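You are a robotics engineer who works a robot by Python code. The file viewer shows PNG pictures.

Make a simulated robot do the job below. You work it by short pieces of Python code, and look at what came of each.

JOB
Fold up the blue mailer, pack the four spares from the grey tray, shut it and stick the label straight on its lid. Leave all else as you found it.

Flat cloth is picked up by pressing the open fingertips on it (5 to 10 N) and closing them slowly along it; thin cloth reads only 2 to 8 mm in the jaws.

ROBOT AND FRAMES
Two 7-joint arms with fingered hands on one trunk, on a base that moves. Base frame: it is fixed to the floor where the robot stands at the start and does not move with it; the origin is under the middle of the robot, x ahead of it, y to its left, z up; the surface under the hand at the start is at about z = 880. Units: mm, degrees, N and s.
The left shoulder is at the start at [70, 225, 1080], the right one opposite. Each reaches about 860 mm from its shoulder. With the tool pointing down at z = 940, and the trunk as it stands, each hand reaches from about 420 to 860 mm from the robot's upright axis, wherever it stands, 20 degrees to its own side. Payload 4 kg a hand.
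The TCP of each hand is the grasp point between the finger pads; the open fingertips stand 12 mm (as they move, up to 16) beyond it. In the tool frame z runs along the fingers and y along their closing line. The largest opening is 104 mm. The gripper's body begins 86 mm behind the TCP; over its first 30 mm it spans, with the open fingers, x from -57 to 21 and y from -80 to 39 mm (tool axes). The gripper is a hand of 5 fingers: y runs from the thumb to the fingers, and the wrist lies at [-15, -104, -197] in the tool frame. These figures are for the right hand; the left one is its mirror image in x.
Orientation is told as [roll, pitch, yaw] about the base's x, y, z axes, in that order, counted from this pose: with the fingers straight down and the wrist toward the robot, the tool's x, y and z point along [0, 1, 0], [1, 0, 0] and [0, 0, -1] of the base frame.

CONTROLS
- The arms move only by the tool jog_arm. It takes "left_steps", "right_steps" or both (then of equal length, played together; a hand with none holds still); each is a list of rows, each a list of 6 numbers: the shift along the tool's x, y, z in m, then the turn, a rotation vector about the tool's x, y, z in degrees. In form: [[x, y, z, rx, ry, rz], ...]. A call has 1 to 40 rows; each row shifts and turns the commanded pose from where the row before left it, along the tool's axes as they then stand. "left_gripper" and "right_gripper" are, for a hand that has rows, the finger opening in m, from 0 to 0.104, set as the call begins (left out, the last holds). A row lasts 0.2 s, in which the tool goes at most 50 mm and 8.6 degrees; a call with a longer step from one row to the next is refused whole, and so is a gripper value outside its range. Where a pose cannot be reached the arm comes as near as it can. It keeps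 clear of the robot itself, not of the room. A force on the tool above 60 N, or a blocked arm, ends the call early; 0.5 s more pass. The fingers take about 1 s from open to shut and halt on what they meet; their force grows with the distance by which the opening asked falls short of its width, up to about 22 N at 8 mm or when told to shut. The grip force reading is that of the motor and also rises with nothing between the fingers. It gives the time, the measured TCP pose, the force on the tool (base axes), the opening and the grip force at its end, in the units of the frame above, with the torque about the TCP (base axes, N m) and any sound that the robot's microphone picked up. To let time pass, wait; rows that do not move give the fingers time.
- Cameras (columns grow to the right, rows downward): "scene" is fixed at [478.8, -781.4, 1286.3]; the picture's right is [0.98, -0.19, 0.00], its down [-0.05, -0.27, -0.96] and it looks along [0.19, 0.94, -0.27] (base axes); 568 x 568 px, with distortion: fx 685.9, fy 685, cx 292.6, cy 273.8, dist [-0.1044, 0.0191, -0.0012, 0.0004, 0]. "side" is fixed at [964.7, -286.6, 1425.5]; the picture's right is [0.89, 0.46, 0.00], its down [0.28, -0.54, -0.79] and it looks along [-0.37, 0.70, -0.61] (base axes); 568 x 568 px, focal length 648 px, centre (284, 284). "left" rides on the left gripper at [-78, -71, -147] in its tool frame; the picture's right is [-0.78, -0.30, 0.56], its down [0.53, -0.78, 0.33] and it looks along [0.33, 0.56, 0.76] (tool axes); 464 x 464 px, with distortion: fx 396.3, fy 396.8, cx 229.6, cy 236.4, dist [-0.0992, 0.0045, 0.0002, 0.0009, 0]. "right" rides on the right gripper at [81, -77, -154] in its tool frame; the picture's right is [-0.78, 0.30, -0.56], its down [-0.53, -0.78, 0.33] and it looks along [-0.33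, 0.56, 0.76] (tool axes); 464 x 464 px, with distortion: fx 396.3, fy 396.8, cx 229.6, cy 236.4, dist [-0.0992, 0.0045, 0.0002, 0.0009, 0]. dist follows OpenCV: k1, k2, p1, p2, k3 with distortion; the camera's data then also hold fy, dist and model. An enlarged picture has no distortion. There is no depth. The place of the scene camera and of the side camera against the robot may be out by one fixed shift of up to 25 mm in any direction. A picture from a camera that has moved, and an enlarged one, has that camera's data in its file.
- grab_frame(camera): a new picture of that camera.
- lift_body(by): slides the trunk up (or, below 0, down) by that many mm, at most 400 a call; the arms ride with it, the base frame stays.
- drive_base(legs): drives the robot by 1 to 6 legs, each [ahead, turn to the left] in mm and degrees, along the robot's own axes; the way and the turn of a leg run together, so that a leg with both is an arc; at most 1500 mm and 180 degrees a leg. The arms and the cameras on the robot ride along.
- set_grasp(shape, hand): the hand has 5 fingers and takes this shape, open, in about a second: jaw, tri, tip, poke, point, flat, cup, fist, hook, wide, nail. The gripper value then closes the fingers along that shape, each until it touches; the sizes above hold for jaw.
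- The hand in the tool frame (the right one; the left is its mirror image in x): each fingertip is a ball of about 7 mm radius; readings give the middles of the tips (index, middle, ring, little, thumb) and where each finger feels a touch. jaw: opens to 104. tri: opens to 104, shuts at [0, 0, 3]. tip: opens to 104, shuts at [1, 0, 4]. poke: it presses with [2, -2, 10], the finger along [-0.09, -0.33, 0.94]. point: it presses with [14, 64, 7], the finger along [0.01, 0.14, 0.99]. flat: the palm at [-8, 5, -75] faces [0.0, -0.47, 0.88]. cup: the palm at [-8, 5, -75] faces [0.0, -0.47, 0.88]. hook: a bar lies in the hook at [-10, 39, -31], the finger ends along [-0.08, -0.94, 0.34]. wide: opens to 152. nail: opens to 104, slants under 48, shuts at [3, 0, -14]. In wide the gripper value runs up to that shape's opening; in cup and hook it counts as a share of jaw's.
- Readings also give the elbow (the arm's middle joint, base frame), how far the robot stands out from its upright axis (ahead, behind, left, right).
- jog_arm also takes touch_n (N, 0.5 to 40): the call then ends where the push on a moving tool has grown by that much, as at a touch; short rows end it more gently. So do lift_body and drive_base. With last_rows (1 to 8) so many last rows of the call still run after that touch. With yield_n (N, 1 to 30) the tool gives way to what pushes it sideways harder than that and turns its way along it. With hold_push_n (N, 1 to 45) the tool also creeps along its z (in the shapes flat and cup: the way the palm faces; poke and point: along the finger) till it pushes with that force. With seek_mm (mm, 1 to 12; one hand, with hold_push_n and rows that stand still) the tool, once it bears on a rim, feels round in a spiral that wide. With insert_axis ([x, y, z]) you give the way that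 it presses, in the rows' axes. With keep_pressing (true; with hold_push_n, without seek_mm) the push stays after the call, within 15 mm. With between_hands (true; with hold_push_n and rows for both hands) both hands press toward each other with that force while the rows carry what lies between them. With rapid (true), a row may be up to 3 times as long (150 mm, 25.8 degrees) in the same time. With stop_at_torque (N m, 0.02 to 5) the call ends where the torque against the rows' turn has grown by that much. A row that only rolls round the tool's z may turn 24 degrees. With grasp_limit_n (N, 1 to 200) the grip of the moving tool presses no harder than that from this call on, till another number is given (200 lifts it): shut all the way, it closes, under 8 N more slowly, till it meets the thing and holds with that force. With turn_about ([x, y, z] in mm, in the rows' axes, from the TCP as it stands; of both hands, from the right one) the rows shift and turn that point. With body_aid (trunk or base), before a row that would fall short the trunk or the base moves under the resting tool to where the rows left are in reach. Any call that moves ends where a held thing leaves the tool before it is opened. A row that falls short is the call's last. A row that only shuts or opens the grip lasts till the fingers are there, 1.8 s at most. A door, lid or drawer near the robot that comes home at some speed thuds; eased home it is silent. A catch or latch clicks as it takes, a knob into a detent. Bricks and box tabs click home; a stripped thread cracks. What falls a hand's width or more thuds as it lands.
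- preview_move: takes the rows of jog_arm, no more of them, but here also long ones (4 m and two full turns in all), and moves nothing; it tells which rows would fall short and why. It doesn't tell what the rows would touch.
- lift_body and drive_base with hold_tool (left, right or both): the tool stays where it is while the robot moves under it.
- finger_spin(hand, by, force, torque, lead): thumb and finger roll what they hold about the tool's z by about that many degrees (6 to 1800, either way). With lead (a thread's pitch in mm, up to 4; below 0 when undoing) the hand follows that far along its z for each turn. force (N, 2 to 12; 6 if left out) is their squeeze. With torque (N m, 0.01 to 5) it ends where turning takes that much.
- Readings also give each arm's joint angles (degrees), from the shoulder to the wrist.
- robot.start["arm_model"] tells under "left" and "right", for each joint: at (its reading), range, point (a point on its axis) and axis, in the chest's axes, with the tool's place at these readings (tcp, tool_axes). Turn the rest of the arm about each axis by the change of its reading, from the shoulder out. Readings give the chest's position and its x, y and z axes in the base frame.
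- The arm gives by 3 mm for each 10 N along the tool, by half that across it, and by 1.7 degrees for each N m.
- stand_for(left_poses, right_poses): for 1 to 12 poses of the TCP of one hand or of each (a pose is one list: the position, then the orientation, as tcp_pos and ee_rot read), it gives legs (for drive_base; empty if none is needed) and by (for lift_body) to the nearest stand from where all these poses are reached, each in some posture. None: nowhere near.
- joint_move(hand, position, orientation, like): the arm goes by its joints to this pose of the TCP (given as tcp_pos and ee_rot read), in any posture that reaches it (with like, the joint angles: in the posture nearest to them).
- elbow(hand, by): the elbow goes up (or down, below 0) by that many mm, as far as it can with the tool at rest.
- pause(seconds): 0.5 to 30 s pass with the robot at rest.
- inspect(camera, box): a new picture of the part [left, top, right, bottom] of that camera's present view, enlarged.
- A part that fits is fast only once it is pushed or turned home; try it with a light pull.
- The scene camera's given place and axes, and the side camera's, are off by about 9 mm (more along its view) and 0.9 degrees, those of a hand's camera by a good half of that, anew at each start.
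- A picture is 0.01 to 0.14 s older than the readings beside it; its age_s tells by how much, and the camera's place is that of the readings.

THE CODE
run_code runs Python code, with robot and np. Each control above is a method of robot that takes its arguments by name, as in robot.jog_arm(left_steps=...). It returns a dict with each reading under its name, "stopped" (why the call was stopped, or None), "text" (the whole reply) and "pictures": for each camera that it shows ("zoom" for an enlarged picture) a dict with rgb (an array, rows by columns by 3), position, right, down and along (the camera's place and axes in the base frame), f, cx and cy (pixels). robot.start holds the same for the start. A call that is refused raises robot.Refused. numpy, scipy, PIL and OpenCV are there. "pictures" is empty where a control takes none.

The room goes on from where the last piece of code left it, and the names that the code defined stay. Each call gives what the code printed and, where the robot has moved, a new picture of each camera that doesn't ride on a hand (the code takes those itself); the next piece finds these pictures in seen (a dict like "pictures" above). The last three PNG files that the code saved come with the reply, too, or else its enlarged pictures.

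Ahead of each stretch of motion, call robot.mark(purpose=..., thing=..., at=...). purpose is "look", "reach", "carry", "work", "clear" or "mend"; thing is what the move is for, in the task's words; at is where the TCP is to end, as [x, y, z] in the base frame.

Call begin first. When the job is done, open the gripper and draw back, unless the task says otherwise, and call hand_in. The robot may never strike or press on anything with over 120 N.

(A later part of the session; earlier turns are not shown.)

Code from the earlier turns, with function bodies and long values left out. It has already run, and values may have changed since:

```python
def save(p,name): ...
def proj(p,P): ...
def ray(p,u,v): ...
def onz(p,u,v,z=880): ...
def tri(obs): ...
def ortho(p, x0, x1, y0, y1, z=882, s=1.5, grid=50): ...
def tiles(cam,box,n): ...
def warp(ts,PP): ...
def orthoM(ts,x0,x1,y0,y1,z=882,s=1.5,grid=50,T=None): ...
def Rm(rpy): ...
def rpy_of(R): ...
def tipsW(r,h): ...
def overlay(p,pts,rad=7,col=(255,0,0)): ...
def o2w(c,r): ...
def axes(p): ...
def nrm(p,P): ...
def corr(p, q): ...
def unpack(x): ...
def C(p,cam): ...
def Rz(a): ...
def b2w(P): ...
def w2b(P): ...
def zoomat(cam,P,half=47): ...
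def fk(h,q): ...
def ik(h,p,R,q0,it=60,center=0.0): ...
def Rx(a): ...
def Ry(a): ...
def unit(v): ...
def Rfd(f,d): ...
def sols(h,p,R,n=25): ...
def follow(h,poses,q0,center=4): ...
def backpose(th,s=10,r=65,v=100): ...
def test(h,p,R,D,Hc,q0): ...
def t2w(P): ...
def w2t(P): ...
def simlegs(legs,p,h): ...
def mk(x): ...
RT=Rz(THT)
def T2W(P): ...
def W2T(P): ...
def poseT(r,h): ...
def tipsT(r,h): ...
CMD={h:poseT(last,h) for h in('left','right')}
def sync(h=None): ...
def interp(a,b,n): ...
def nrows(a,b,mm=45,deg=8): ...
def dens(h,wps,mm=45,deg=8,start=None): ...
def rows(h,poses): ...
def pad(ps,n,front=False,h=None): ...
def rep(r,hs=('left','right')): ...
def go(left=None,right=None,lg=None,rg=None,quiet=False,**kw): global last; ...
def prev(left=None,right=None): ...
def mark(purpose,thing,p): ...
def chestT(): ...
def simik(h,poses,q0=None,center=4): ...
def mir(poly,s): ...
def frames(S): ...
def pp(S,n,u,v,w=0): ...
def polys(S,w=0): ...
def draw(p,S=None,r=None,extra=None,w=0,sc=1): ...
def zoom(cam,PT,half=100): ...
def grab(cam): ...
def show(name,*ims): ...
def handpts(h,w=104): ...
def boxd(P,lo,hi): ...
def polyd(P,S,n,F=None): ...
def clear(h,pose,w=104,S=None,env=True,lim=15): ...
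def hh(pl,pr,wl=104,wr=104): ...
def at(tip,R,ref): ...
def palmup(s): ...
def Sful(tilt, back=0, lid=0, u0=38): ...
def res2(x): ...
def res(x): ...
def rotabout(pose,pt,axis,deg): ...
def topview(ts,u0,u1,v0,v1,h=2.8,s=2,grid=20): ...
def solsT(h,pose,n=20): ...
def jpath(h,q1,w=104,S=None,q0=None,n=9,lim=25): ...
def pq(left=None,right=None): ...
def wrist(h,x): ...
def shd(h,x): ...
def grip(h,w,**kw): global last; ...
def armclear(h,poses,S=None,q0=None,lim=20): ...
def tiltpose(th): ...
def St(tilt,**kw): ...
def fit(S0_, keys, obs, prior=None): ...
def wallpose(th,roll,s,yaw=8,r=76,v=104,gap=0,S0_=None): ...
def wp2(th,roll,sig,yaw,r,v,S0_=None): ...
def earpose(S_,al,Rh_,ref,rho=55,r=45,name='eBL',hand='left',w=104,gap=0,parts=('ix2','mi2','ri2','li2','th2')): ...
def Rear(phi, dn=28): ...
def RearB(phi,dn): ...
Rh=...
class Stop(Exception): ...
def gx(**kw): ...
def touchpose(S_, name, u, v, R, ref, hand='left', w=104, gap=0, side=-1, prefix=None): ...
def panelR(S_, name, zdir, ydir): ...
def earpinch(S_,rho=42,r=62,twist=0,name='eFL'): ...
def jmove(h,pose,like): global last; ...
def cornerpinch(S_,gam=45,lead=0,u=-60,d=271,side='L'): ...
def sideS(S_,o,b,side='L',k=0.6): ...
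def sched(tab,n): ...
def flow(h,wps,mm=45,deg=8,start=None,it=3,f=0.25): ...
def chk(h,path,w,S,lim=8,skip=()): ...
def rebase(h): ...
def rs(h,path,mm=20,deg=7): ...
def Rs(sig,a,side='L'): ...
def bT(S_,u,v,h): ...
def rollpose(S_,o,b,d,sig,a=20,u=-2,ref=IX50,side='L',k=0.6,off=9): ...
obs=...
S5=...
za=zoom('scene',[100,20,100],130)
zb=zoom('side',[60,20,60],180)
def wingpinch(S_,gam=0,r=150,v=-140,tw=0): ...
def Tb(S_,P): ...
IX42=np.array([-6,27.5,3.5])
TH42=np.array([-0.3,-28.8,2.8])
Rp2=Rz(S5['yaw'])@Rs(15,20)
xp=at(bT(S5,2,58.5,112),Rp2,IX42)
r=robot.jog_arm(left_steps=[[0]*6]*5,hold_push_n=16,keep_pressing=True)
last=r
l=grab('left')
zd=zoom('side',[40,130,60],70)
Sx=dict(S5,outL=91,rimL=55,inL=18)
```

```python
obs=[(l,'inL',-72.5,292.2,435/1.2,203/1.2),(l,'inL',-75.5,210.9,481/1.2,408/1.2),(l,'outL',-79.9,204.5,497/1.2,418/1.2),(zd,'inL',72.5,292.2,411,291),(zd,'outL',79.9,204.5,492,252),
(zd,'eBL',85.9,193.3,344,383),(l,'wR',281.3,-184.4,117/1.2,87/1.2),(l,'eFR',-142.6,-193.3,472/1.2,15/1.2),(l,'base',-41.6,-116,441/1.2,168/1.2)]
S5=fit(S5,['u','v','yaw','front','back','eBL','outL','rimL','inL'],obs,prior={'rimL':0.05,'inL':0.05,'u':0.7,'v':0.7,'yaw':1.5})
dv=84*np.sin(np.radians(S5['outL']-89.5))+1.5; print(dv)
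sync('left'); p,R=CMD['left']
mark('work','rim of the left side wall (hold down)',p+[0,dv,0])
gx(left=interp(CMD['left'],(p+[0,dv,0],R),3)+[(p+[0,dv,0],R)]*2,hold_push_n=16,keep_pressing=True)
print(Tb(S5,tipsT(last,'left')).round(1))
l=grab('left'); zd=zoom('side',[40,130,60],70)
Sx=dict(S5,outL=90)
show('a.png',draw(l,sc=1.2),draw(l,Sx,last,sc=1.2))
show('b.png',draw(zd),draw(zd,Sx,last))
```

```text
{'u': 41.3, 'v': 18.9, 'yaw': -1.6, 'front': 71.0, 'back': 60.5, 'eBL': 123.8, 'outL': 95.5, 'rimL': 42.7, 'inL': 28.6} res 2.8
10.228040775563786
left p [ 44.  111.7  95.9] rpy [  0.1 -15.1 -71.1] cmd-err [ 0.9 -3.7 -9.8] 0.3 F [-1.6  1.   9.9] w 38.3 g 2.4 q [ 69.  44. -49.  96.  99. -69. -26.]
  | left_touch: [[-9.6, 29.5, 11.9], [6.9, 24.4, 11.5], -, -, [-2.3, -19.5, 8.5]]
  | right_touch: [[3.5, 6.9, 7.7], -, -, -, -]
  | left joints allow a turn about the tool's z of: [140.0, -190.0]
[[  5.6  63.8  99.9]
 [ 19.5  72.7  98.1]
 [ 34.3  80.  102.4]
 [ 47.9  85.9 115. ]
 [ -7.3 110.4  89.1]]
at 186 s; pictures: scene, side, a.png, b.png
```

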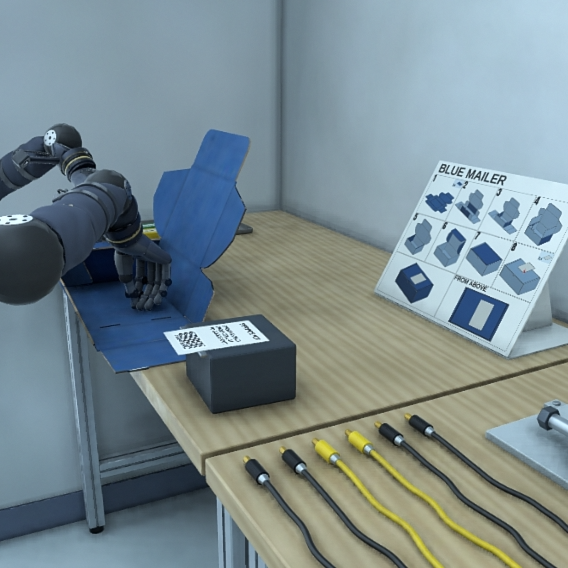

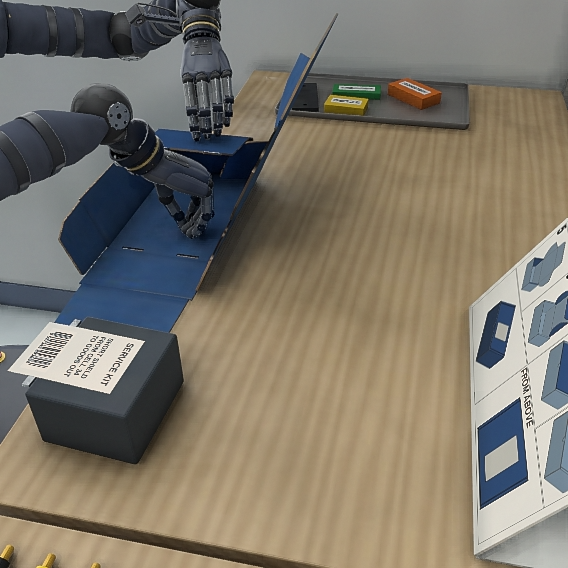

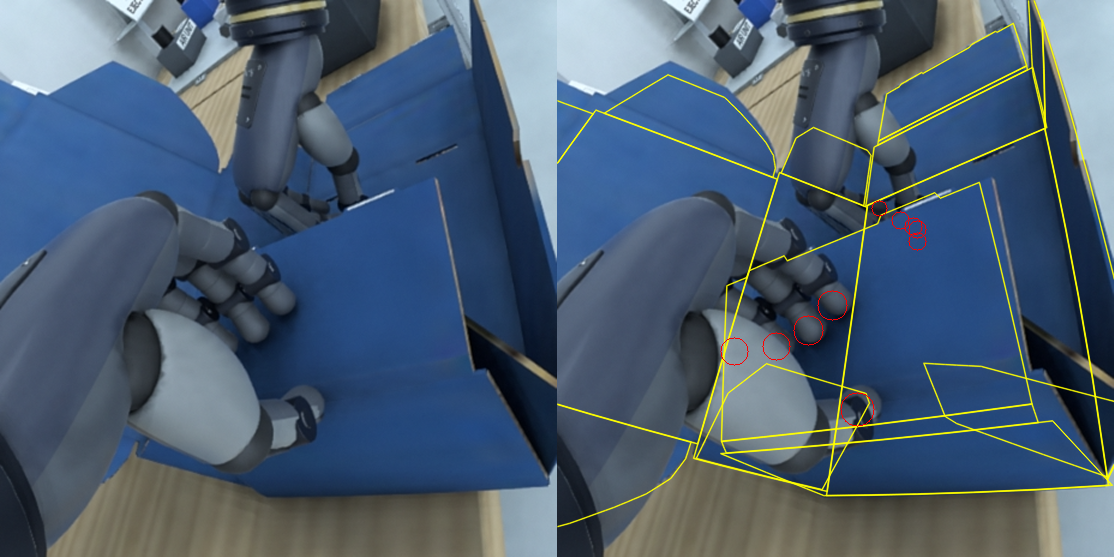

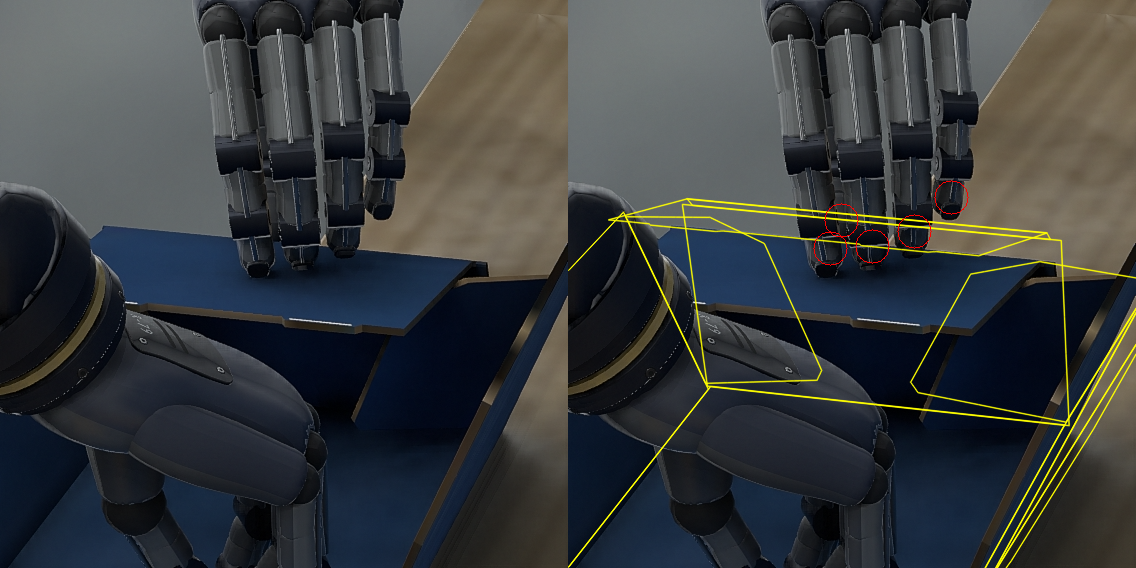

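```python
l=grab('left'); zd=zoom('side',[40,130,60],70)
obs=[(l,'inL',-72.5,292.2,435/1.2,179/1.2),(l,'inL',-75.5,210.9,473/1.2,362/1.2),(l,'outL',-79.9,204.5,485/1.2,371/1.2),(zd,'inL',72.5,292.2,406,333),(zd,'outL',79.9,204.5,486,263),
(zd,'eBL',85.9,193.3,353,414),(l,'wR',281.3,-184.4,113/1.2,62/1.2),(l,'eFR',-142.6,-193.3,472/1.2,0/1.2),(l,'base',-41.6,-116,437/1.2,154/1.2),(l,'outL',-79.9,121.9,548/1.2,485/1.2),(l,'outL',79.9,121.9,268/1.2,496/1.2)]
S6=fit(S5,['u','v','yaw','front','back','eBL','outL','rimL','inL'],obs,prior={'rimL':0.05,'inL':0.05,'u':0.4,'v':0.4,'yaw':1.})
za=zoom('scene',[100,20,100],130); zb=zoom('side',[60,20,60],180)
show('a.png',draw(l,S6,last,sc=1.2),draw(zd,S6,last))
show('b.png',draw(za,S6,last),draw(zb,S6,last))
show('c.png',draw(l,sc=1.2),draw(zd))
```

```text
{'u': 43.3, 'v': 19.2, 'yaw': -1.5, 'front': 68.2, 'back': 64.8, 'eBL': 134.2, 'outL': 101.7, 'rimL': 50.2, 'inL': 20.8} res 1.9
at 186 s; pictures: a.png, b.png, c.png
```

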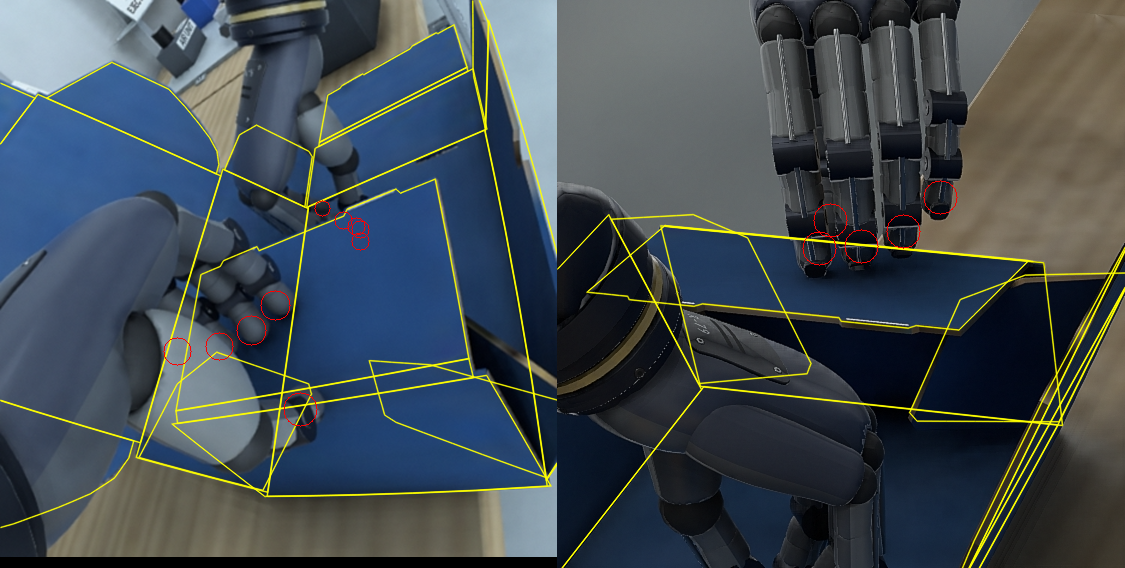

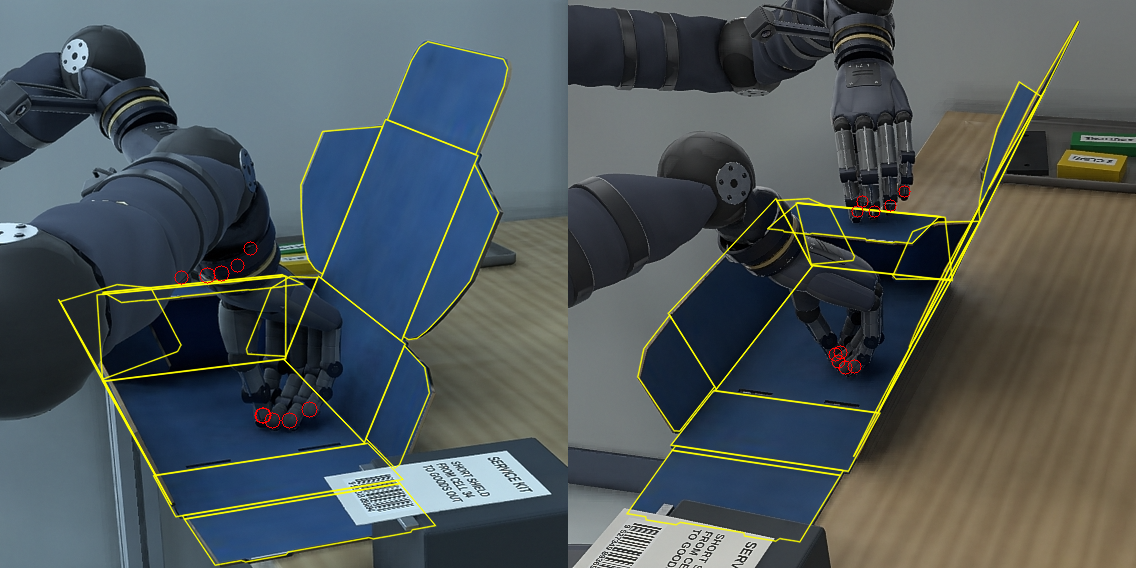

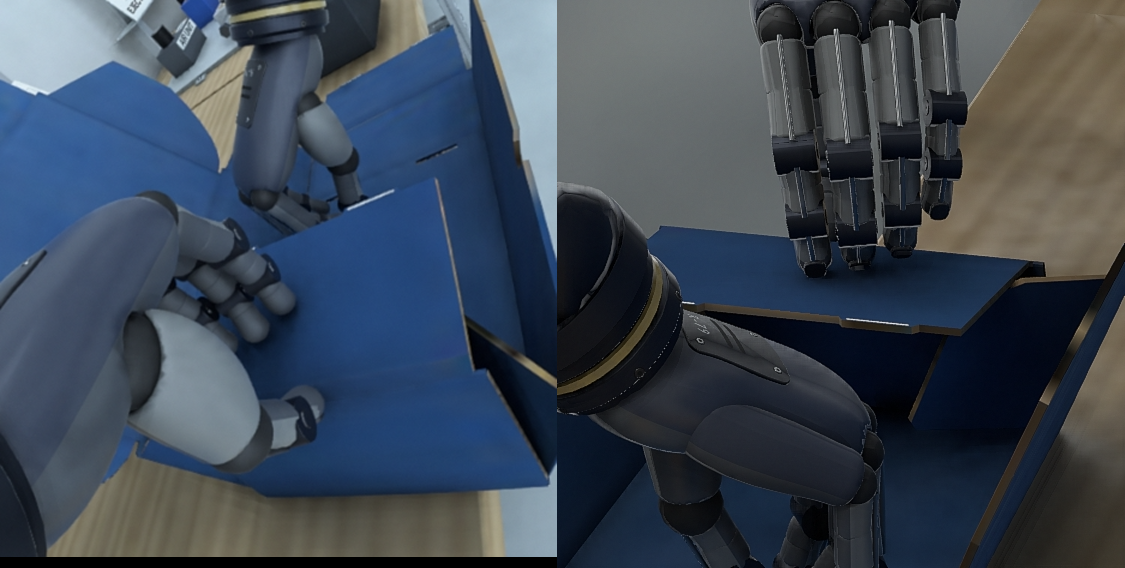

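```python
def syncF(h):
    p,R=poseT(last,h); F=R.T@(RT.T@np.array(last[h+'_contact_force'])); CMD[h]=(p-R@(F*[0.15,0.15,0.3]),R)
syncF('left')
Ry0=Rz(S6['yaw'])
W=[at(bT(S6,4,66,97),Ry0@Rs(27,19),IX42),at(bT(S6,3,85,96),Ry0@Rs(36,17),IX42),at(bT(S6,2,95,91),Ry0@Rs(48,15),IX42)]
Sx=dict(S6,outL=89,rimL=75,inL=10)
for x in W: print(Tb(S6,x[0]+x[1]@TH42).round(1),clear('left',x,42,dict(Sx,back=90),lim=20))
pL=flow('left',W,mm=8,deg=4.5,it=2); print(len(pL),pq(left=pL))
mark('mend','left side wall of the blue mailer',W[-1][0])
gx(left=pL); rep(last,['right'])
print(Tb(S6,tipsT(last,'left')).round(1))
l=grab('left'); zd=zoom('side',[40,130,60],70)
show('a.png',draw(l,sc=1.2),draw(l,Sx,last,sc=1.2))
show('b.png',draw(zd),draw(zd,Sx,last))
```

```text
[ -7.  115.6  72.1] {'eBL': (15, 'ri2'), 'outL': (-8, 'th2'), 'rimL': (-7, 'th1'), 'inL': (-3, 'ix2'), 'wL': (17, 'p30')}
[ -5.  130.6  63.5] {'eBL': (16, 'ri2'), 'outL': (-1, 'th2'), 'rimL': (11, 'th2'), 'inL': (-2, 'ix2'), 'wL': (9, 'p30')}
[ -2.4 133.4  49.6] {'eBL': (17, 'ri2'), 'outL': (2, 'th2'), 'rimL': (6, 'ri2'), 'inL': (-6, 'ix2'), 'wL': (6, 'li0')}
8 every row is in reach
STOPPED: stopped in row 7 (left hand): the held thing left the tool; the commanded pose is now the measured one
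left p [ 48.  124.1  84.1] rpy [ -0.3 -36.1 -74.6] cmd-err [ -0.6 -11.8  11.2] 12.0 F [ 0.4 -1.4  4.7] w 42.2 g 0.0 q [ 52.  46. -36.  95. 115. -59. -48.]
  | left_touch: [[-9.5, 28.8, 11.3], [6.9, 27.6, 12.3], -, -, -]
  | left joints allow a turn about the tool's z of: [140.0, -190.0]
  | stopped in row 7 (left hand): the held thing left the tool; the commanded pose is now the measured one
Traceback (most recent call last):
  File "code99", line 11, in <module>
    gx(left=pL); rep(last,['right'])
    ~~^^^^^^^^^
  File "code67", line 5, in gx
    if r['stopped']: raise Stop(r['stopped'])
                     ^^^^^^^^^^^^^^^^^^^^^^^^
Stop: stopped in row 7 (left hand): the held thing left the tool; the commanded pose is now the measured one
at 188 s; pictures: scene, side
```

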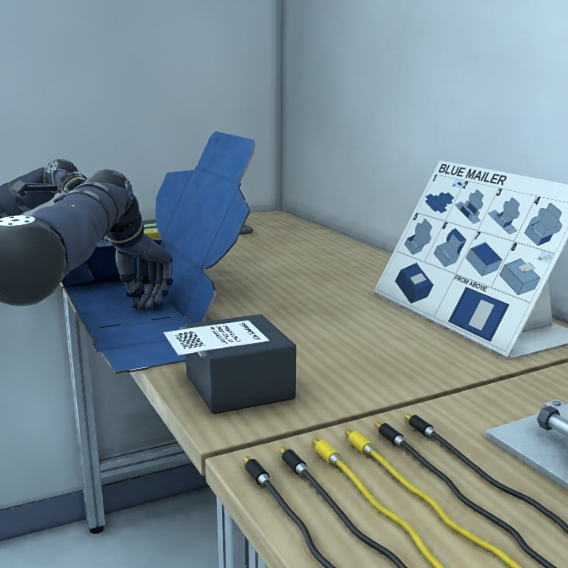

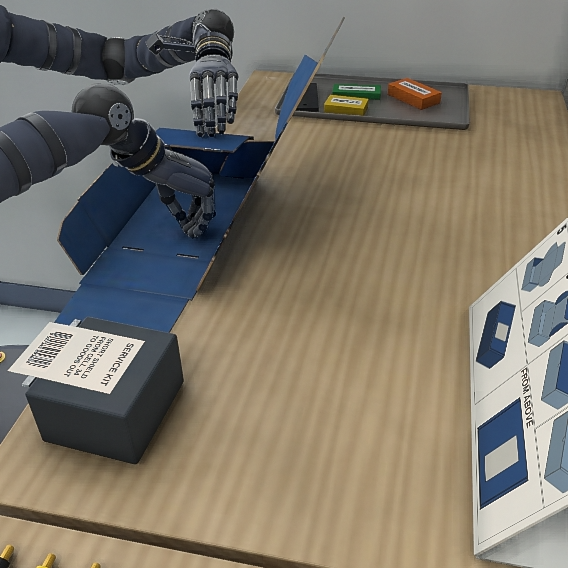

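```python
rep(last); print(Tb(S6,tipsT(last,'left')).round(1))
l=grab('left'); zd=zoom('side',[40,130,60],70)
Sx=dict(S6,outL=92,rimL=58,inL=22)
show('a.png',draw(l,sc=1.2),draw(l,Sx,last,sc=1.2))
show('b.png',draw(zd),draw(zd,Sx,last))
```

```text
STOPPED: stopped in row 7 (left hand): the held thing left the tool; the commanded pose is now the measured one
left p [ 48.  124.1  84.1] rpy [ -0.3 -36.1 -74.6] cmd-err [0. 0. 0.] 0.0 F [ 0.4 -1.4  4.7] w 42.2 g 0.0 q [ 52.  46. -36.  95. 115. -59. -48.]
right p [ 57.3 -36.9  15.7] rpy [ 4.8  3.8 38. ] cmd-err [ 4.3  1.6 16.7] 1.8 F [ 0.3 -0.2  3.6] w 0.0 g 22.3 q [  89.   32.  -87.   95. -102.   61. -150.]
  | left_touch: [[-9.5, 28.8, 11.3], [6.9, 27.6, 12.3], -, -, -]
  | left joints allow a turn about the tool's z of: [140.0, -190.0]
  | stopped in row 7 (left hand): the held thing left the tool; the commanded pose is now the measured one
[[  3.3  80.   97.6]
 [ 20.4  83.3  98.4]
 [ 33.8  90.4 100.8]
 [ 47.8  99.6 111.1]
 [ -4.6 126.8  65.5]]
at 188 s; pictures: a.png, b.png
```

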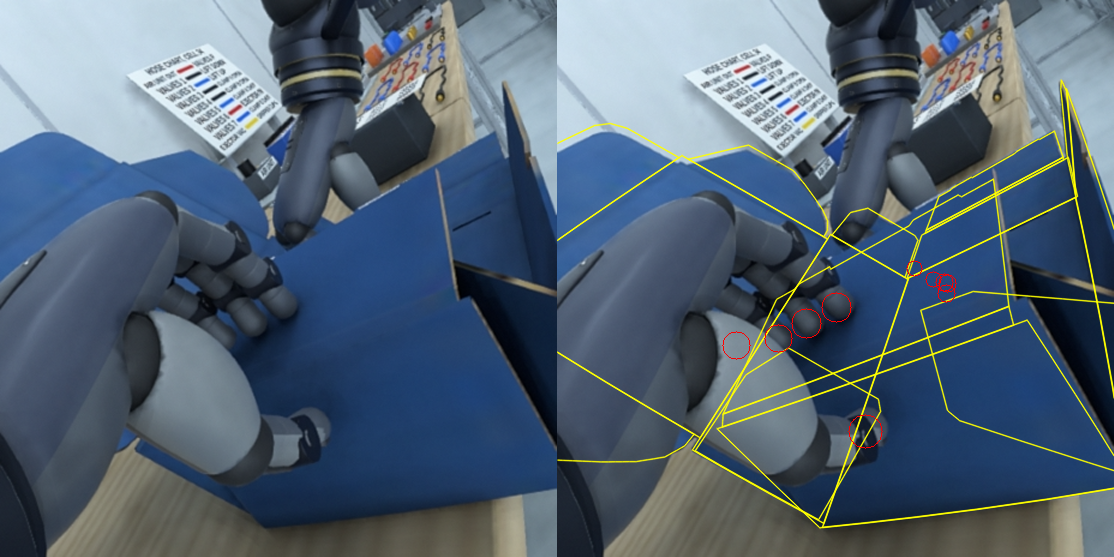

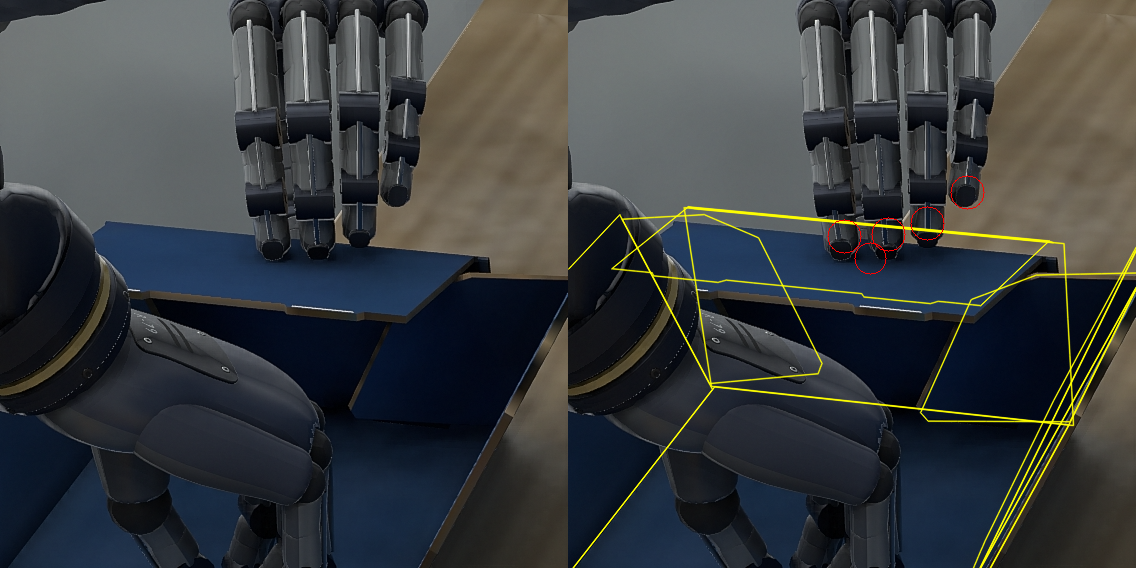

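```python
obs=[(l,'inL',-72.5,292.2,436/1.2,170/1.2),(l,'inL',-75.5,210.9,457/1.2,293/1.2),(l,'outL',-79.9,204.5,469/1.2,299/1.2),(zd,'inL',72.5,292.2,404,320),(zd,'outL',79.9,204.5,489,258),(zd,'inL',-75.5,210.9,107,223),
(zd,'eBL',85.9,193.3,351,409),(l,'eFR',-142.6,-193.3,503/1.2,84/1.2),(l,'base',-41.6,-116,471/1.2,221/1.2),(l,'outL',79.9,121.9,265/1.2,527/1.2),(l,'wR',281.3,-184.4,192/1.2,149/1.2)]
S6=fit(S6,['u','v','yaw','front','back','eBL','outL','rimL','inL'],obs,prior={'rimL':0.05,'inL':0.05,'u':0.4,'v':0.4,'yaw':1.})
S6['eFL']=128
za=zoom('scene',[100,20,100],130); zl=zoom('left',bT(S6,-70,100,80),70)
show('a.png',draw(l,S6,last,sc=1.2),draw(zd,S6,last))
show('b.png',draw(za,S6,last),draw(zl),draw(zl,S6))
```

```text
{'u': 43.1, 'v': 17.7, 'yaw': -1.5, 'front': 67.6, 'back': 63.2, 'eBL': 132.3, 'outL': 98.4, 'rimL': 57.9, 'inL': 14.2} res 4.5
at 188 s; pictures: a.png, b.png
```

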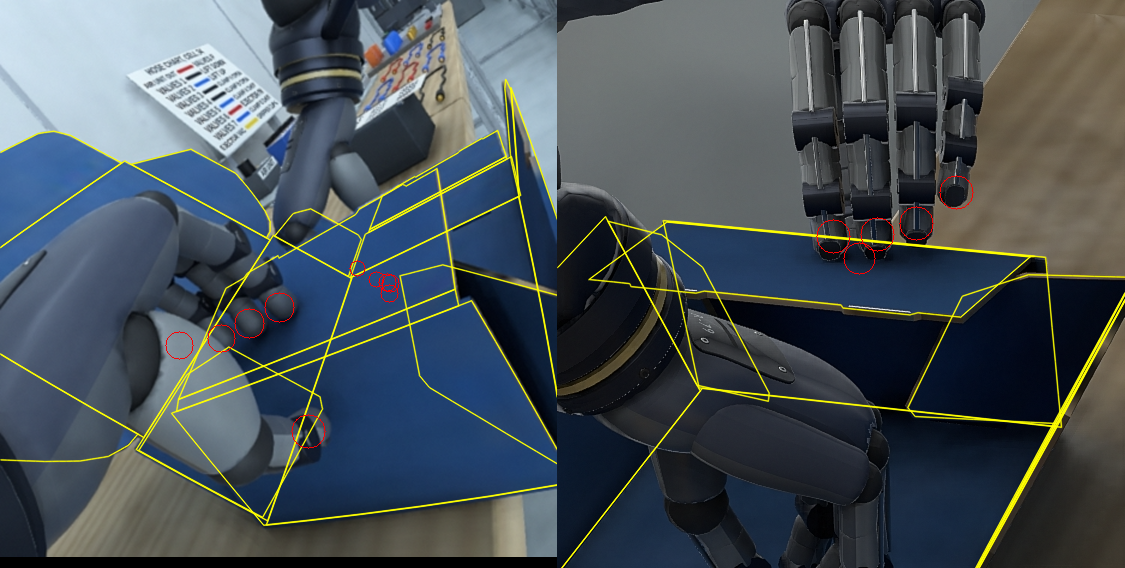

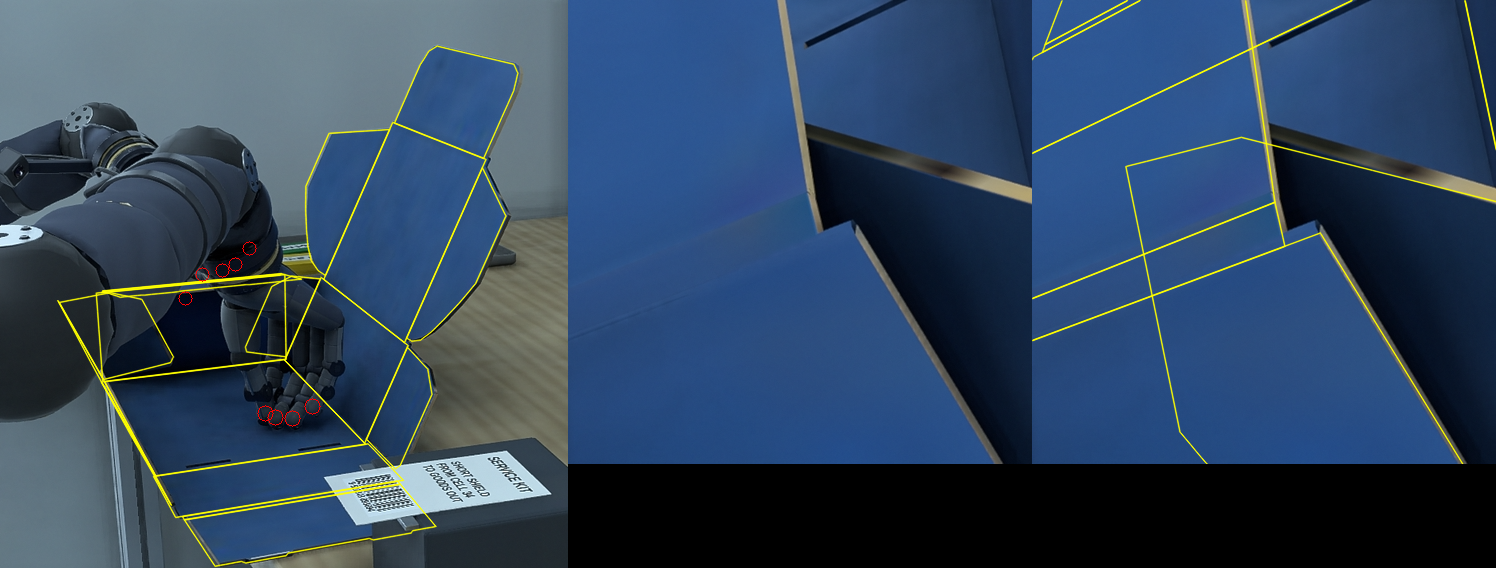

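```python
sync()
xL=at(bT(S6,3,87,92.5),Rz(S6['yaw'])@Rs(40,15),IX42); print('left thumb',Tb(S6,xL[0]+xL[1]@TH42).round(1),clear('left',xL,42,dict(S6,back=90,outL=90),lim=20))
TIPR=np.array([-11,7,4.])
for pit,yw,vb in ((20,38,30),(30,38,30),(30,25,40),(35,40,45),(40,45,45)):
    Rf=Rm([0,-pit,yw])
    xs=[touchpose(dict(S6,front=a),'front',-78.4-66,vb,Rf,TIPR,'right',0) for a in (68,90)]
    print(pit,yw,vb,[x[0].round() for x in xs],[shd('right',x) for x in xs],clear('right',xs[1],0,dict(S6,front=90),lim=14),hh(xL,xs[1],42,0))
    simik('right',dens('right',[(CMD['right'][0]+[0,0,90],Rh),xs[0],xs[1]]))
```

```text
left thumb [ -2.8 130.6  56.8] {'eBL': (12, 'ri2'), 'outL': (0, 'th2'), 'rimL': (12, 'li2'), 'inL': (-7, 'ix2'), 'wL': (5, 'p30')}
20 38 30 [array([-107.,   55.,   50.]), array([-74.,  54.,  69.])] [273, 299] {'front': (0, 'li2'), 'inL': (4, 'ri1')} (85, 'ix1', 'mi0')
right ik maxerr 0.0 min margin 7 end q [  98.   28.  -93.  132. -140.   67. -101.] min elbow h 226
30 38 30 [array([-103.,   55.,   50.]), array([-72.,  54.,  67.])] [254, 277] {'front': (0, 'li2'), 'inL': (8, 'ri1')} (92, 'ix1', 'mi0')
right ik maxerr 0.0 min margin 0 end q [  88.   31.  -92.  136. -158.   69.  -99.] min elbow h 180
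30 25 40 [array([-96.,  68.,  53.]), array([-64.,  67.,  67.])] [272, 293] {'front': (0, 'li2'), 'inL': (3, 'ri1')} (80, 'ix1', 'mi0')
right ik maxerr 0.0 min margin 6 end q [ 106.   17. -107.  133. -155.   81.  -73.] min elbow h 226
35 40 45 [array([-102.,   70.,   50.]), array([-72.,  69.,  67.])] [258, 278] {'front': (0, 'li2'), 'inL': (8, 'ri1')} (88, 'ix0', 'mi0')
right ik maxerr 49.2 min margin 0 end q [  65.   28.  -73.  135. -164.   71. -118.] min elbow h 81
40 45 45 [array([-103.,   68.,   49.]), array([-73.,  68.,  66.])] [256, 276] {'front': (0, 'li2'), 'inL': (10, 'li1')} (94, 'ix0', 'mi0')
right ik maxerr 16.9 min margin 0 end q [  23.    7.  -38.  136. -164.   71. -169.] min elbow h -112
at 188 s; pictures: none, as the robot has not moved
```

```python
PIPR=np.array([-9,42,-32.])
for pit,yw,vb in ((0,15,65),(5,20,65),(8,10,70)):
    Rf=Rm([0,-pit,yw])
    xs=[touchpose(dict(S6,front=a),'front',-78.4-68,vb,Rf,PIPR,'right',0) for a in (66,78,90)]
    print(pit,yw,vb,[x[0].round() for x in xs],[shd('right',x) for x in xs],clear('right',xs[2],0,dict(S6,front=90),lim=20),hh(xL,xs[2],42,0))
    p=CMD['right'][0]
    pth=flow('right',[(p+[0,0,95],Rh),(np.array([-115,20,120.]),Rf),(xs[0][0]+[-12,0,5],Rf),xs[0]],it=2)+xs[1:]
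    simik('right',pth); chk('right',pth[1:-3],0,S6,lim=12); print(pq(right=pth),armclear('right',pth,S6))
```

```text
0 15 65 [array([-118.,   84.,   25.]), array([-102.,   83.,   34.]), array([-87.,  83.,  37.])] [353, 363, 373] {'front': (0, 'ri0'), 'inL': (9, 'ri0')} (81, 'ix2', 'mi0')
right ik maxerr 0.0 min margin 19 end q [ 111.    8. -102.  116. -112.   76.  -81.] min elbow h 226
   right 5 [-125.   63.   59.] {'front': (11, 'mi0')}
every row is in reach {}
5 20 65 [array([-115.,   81.,   22.]), array([-100.,   81.,   30.]), array([-86.,  80.,  34.])] [334, 344, 353] {'front': (0, 'ri0'), 'inL': (11, 'ri0')} (82, 'ix2', 'mi0')
right ik maxerr 0.0 min margin 15 end q [ 110.   11. -103.  120. -121.   74.  -82.] min elbow h 226
   right 5 [-123.   62.   56.] {'front': (12, 'ri0')}
every row is in reach {}
8 10 70 [array([-109.,   93.,   21.]), array([-96.,  93.,  28.]), array([-82.,  92.,  32.])] [349, 357, 366] {'front': (0, 'mi0'), 'inL': (11, 'mi0')} (80, 'ix2', 'mi0')
right ik maxerr 0.0 min margin 16 end q [ 115.    3. -107.  118. -119.   78.  -68.] min elbow h 224
   right 6 [-119.   74.   51.] {'front': (9, 'mi0')}
every row is in reach {}
at 188 s; pictures: scene, side
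```

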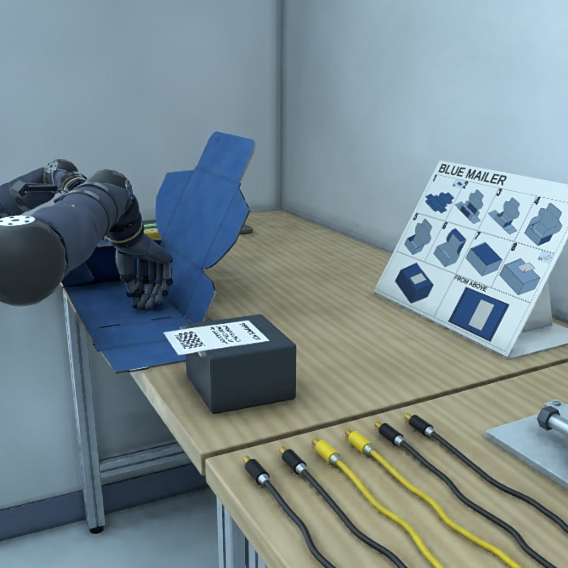

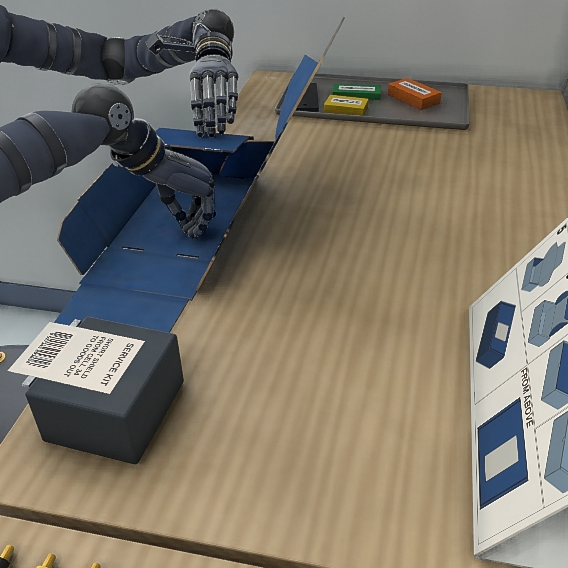

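```python
Rf=Rm([0,-5,14])
xs=[touchpose(dict(S6,front=a),'front',-78.4-68,68,Rf,PIPR,'right',0) for a in (66,78,90)]
p=CMD['right'][0]
mark('reach','front wall of the blue mailer',xs[0][0])
r=go(right=[(p+[0,0,12],Rh)])
xL=at(bT(S6,3,88,92),Rz(S6['yaw'])@Rs(40,15),IX42)
pth=flow('right',[(p+[0,0,95],Rh),(np.array([-115,20,120.]),Rf),(xs[0][0]+[-14,0,8],Rf),(xs[0][0]+[-4,0,2],Rf)],it=2)
chk('right',pth,0,S6,lim=8)
gx(left=interp(CMD['left'],xL,3),right=pth)
print(Tb(S6,tipsT(last,'left')).round(1))
l=grab('left'); zd=zoom('side',[20,100,60],90)
show('a.png',draw(l,sc=1.2),draw(l,S6,last,sc=1.2))
show('b.png',draw(zd),draw(zd,S6,last))
```

```text
right p [ 57.2 -37.9  22.7] rpy [ 4.2  5.9 38.4] cmd-err [-0.1 -0.9 -5. ] 0.4 F [-0.3 -0.2  0.4] w 0.0 g 22.5 q [  91.   31.  -86.   94.  -99.   64. -152.]
  | left_touch: [[-8.9, 27.9, 12.7], [6.4, 27.3, 12.8], -, -, -]
  | right joints allow a turn about the tool's z of: [150.0, -10.0]
   right 7 [-117.   88.   25.] {'front': (6, 'ri0')}
left p [ 48.5 126.2  81.7] rpy [  0.8 -40.4 -76.8] cmd-err [-0.3 -3.5  4.7] 0.8 F [-0.1 -2.7 12.1] w 43.1 g 0.0 q [ 48.  45. -33.  93. 120. -60. -55.]
right p [-114.4   89.5   22.3] rpy [-0.3 -4.8 14.2] cmd-err [ 2.6  1.4 -2.4] 0.4 F [ 0.1 -0.8 -0.2] w 0.0 g 22.0 q [ 100.    6.  -96.  122. -125.   91.  -76.]
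  | left_touch: [[-8.8, 29.1, 11.4], [5.9, 26.5, 12.7], -, -, -]
  | left joints allow a turn about the tool's z of: [130.0, -200.0]
  | right joints allow a turn about the tool's z of: [320.0, -70.0]
[[  3.2  84.3  96.1]
 [ 19.5  87.9  97. ]
 [ 33.4  94.4 100.5]
 [ 47.2 103.9 110.6]
 [ -2.8 129.2  61.5]]
at 190 s; pictures: scene, side, a.png, b.png
```

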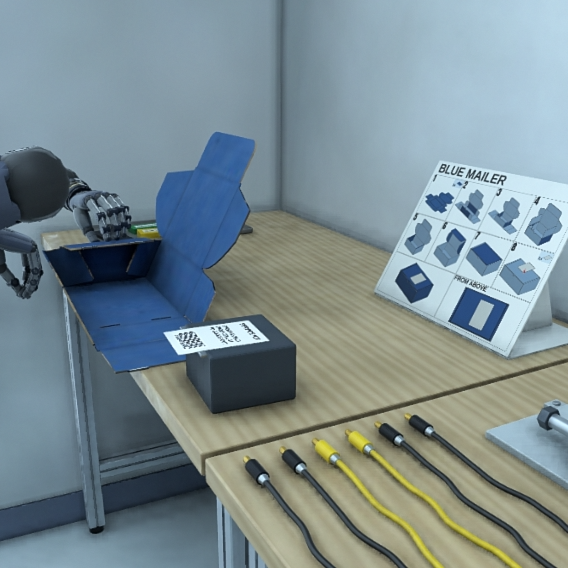

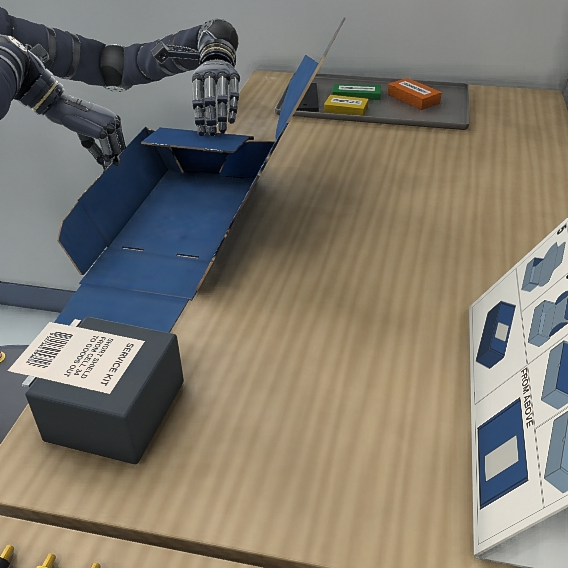

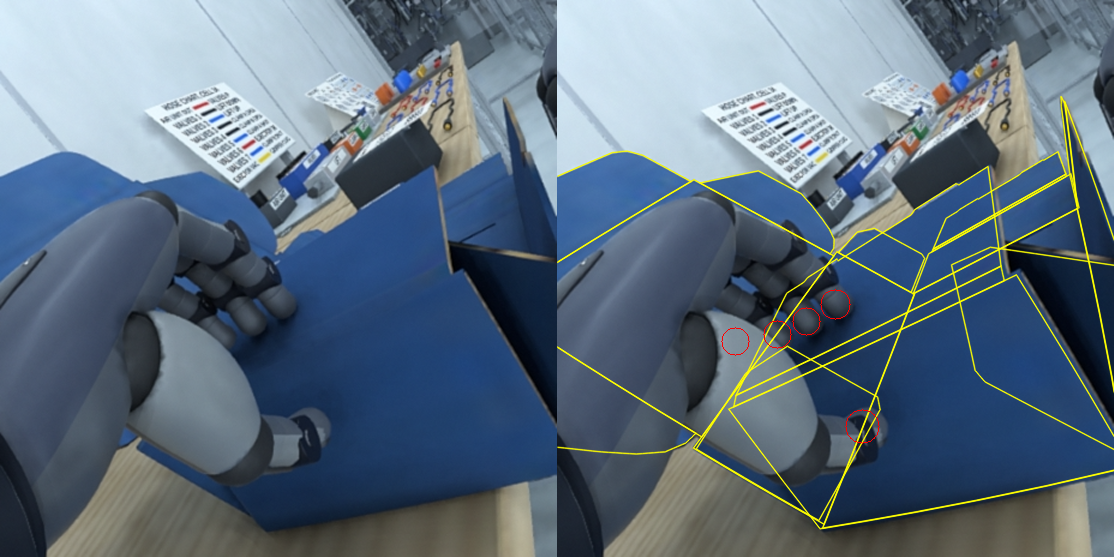

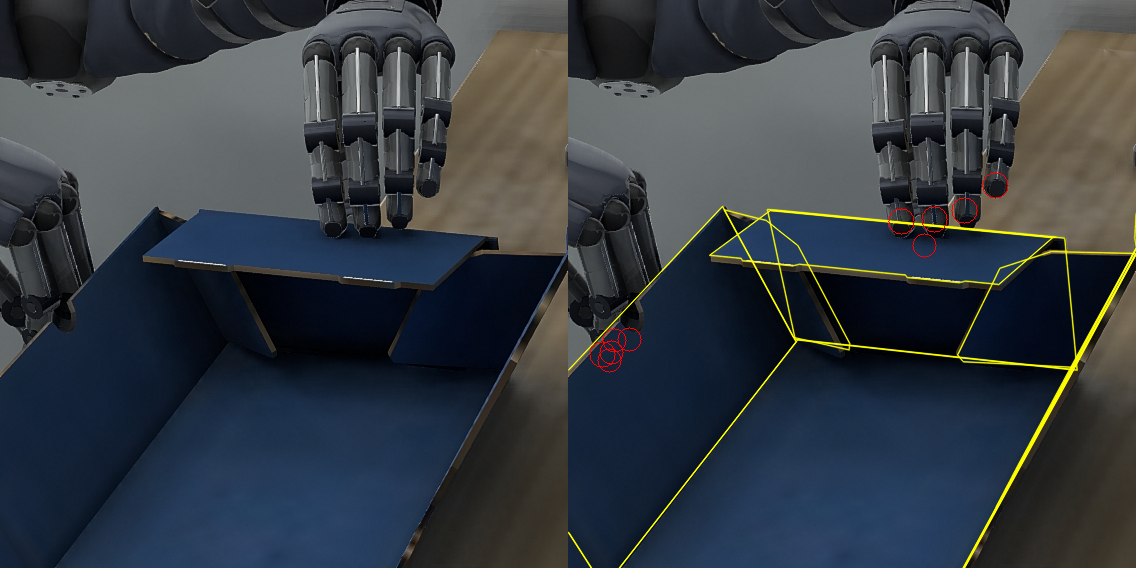

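```python
sync('right')
mark('work','front wall of the blue mailer',xs[2][0])
gx(right=rs('right',[xs[1],xs[2]],mm=6)); rep(last,['left'])
print(Tb(S6,tipsT(last,'left')).round(1))
Sx=dict(S6,front=90,eFL=90)
l=grab('left'); zd=zoom('side',[20,100,60],90); za=zoom('scene',[20,60,50],80)
show('a.png',draw(l,sc=1.2),draw(l,Sx,last,sc=1.2))
show('b.png',draw(zd),draw(zd,Sx,last))
show('c.png',draw(za),draw(za,Sx,last))
```

```text
right p [-87.2  86.5  32.7] rpy [ 0.2 -5.4 13.6] cmd-err [-3.2 -0.9 -1.1] 0.6 F [-3.9 -0.5 -2.4] w 0.0 g 21.9 q [ 101.    8.  -95.  119. -125.   88.  -80.]
  | left_touch: [[-6.1, 22.0, 9.5], [8.8, 26.0, 10.7], -, -, -]
  | right_touch: [-, [-15.5, 41.1, -45.3], [-32.6, 36.0, -46.9], -, -]
  | right joints allow a turn about the tool's z of: [320.0, -60.0]
left p [ 51.1 130.7  81.4] rpy [  0.7 -40.3 -76.5] cmd-err [2.2 1.  4.4] 0.7 F [ 2.5  0.4 12.1] w 41.9 g 0.0 q [ 48.  45. -33.  92. 119. -60. -55.]
  | left_touch: [[-6.1, 22.0, 9.5], [8.8, 26.0, 10.7], -, -, -]
  | right_touch: [-, [-15.5, 41.1, -45.3], [-32.6, 36.0, -46.9], -, -]
  | right joints allow a turn about the tool's z of: [320.0, -60.0]
[[  3.9  90.3  95.7]
 [ 21.2  95.   95.7]
 [ 35.9  99.  100.1]
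 [ 49.7 108.6 110.3]
 [ -0.5 133.7  61.2]]
at 193 s; pictures: scene, side, a.png, b.png, c.png
```

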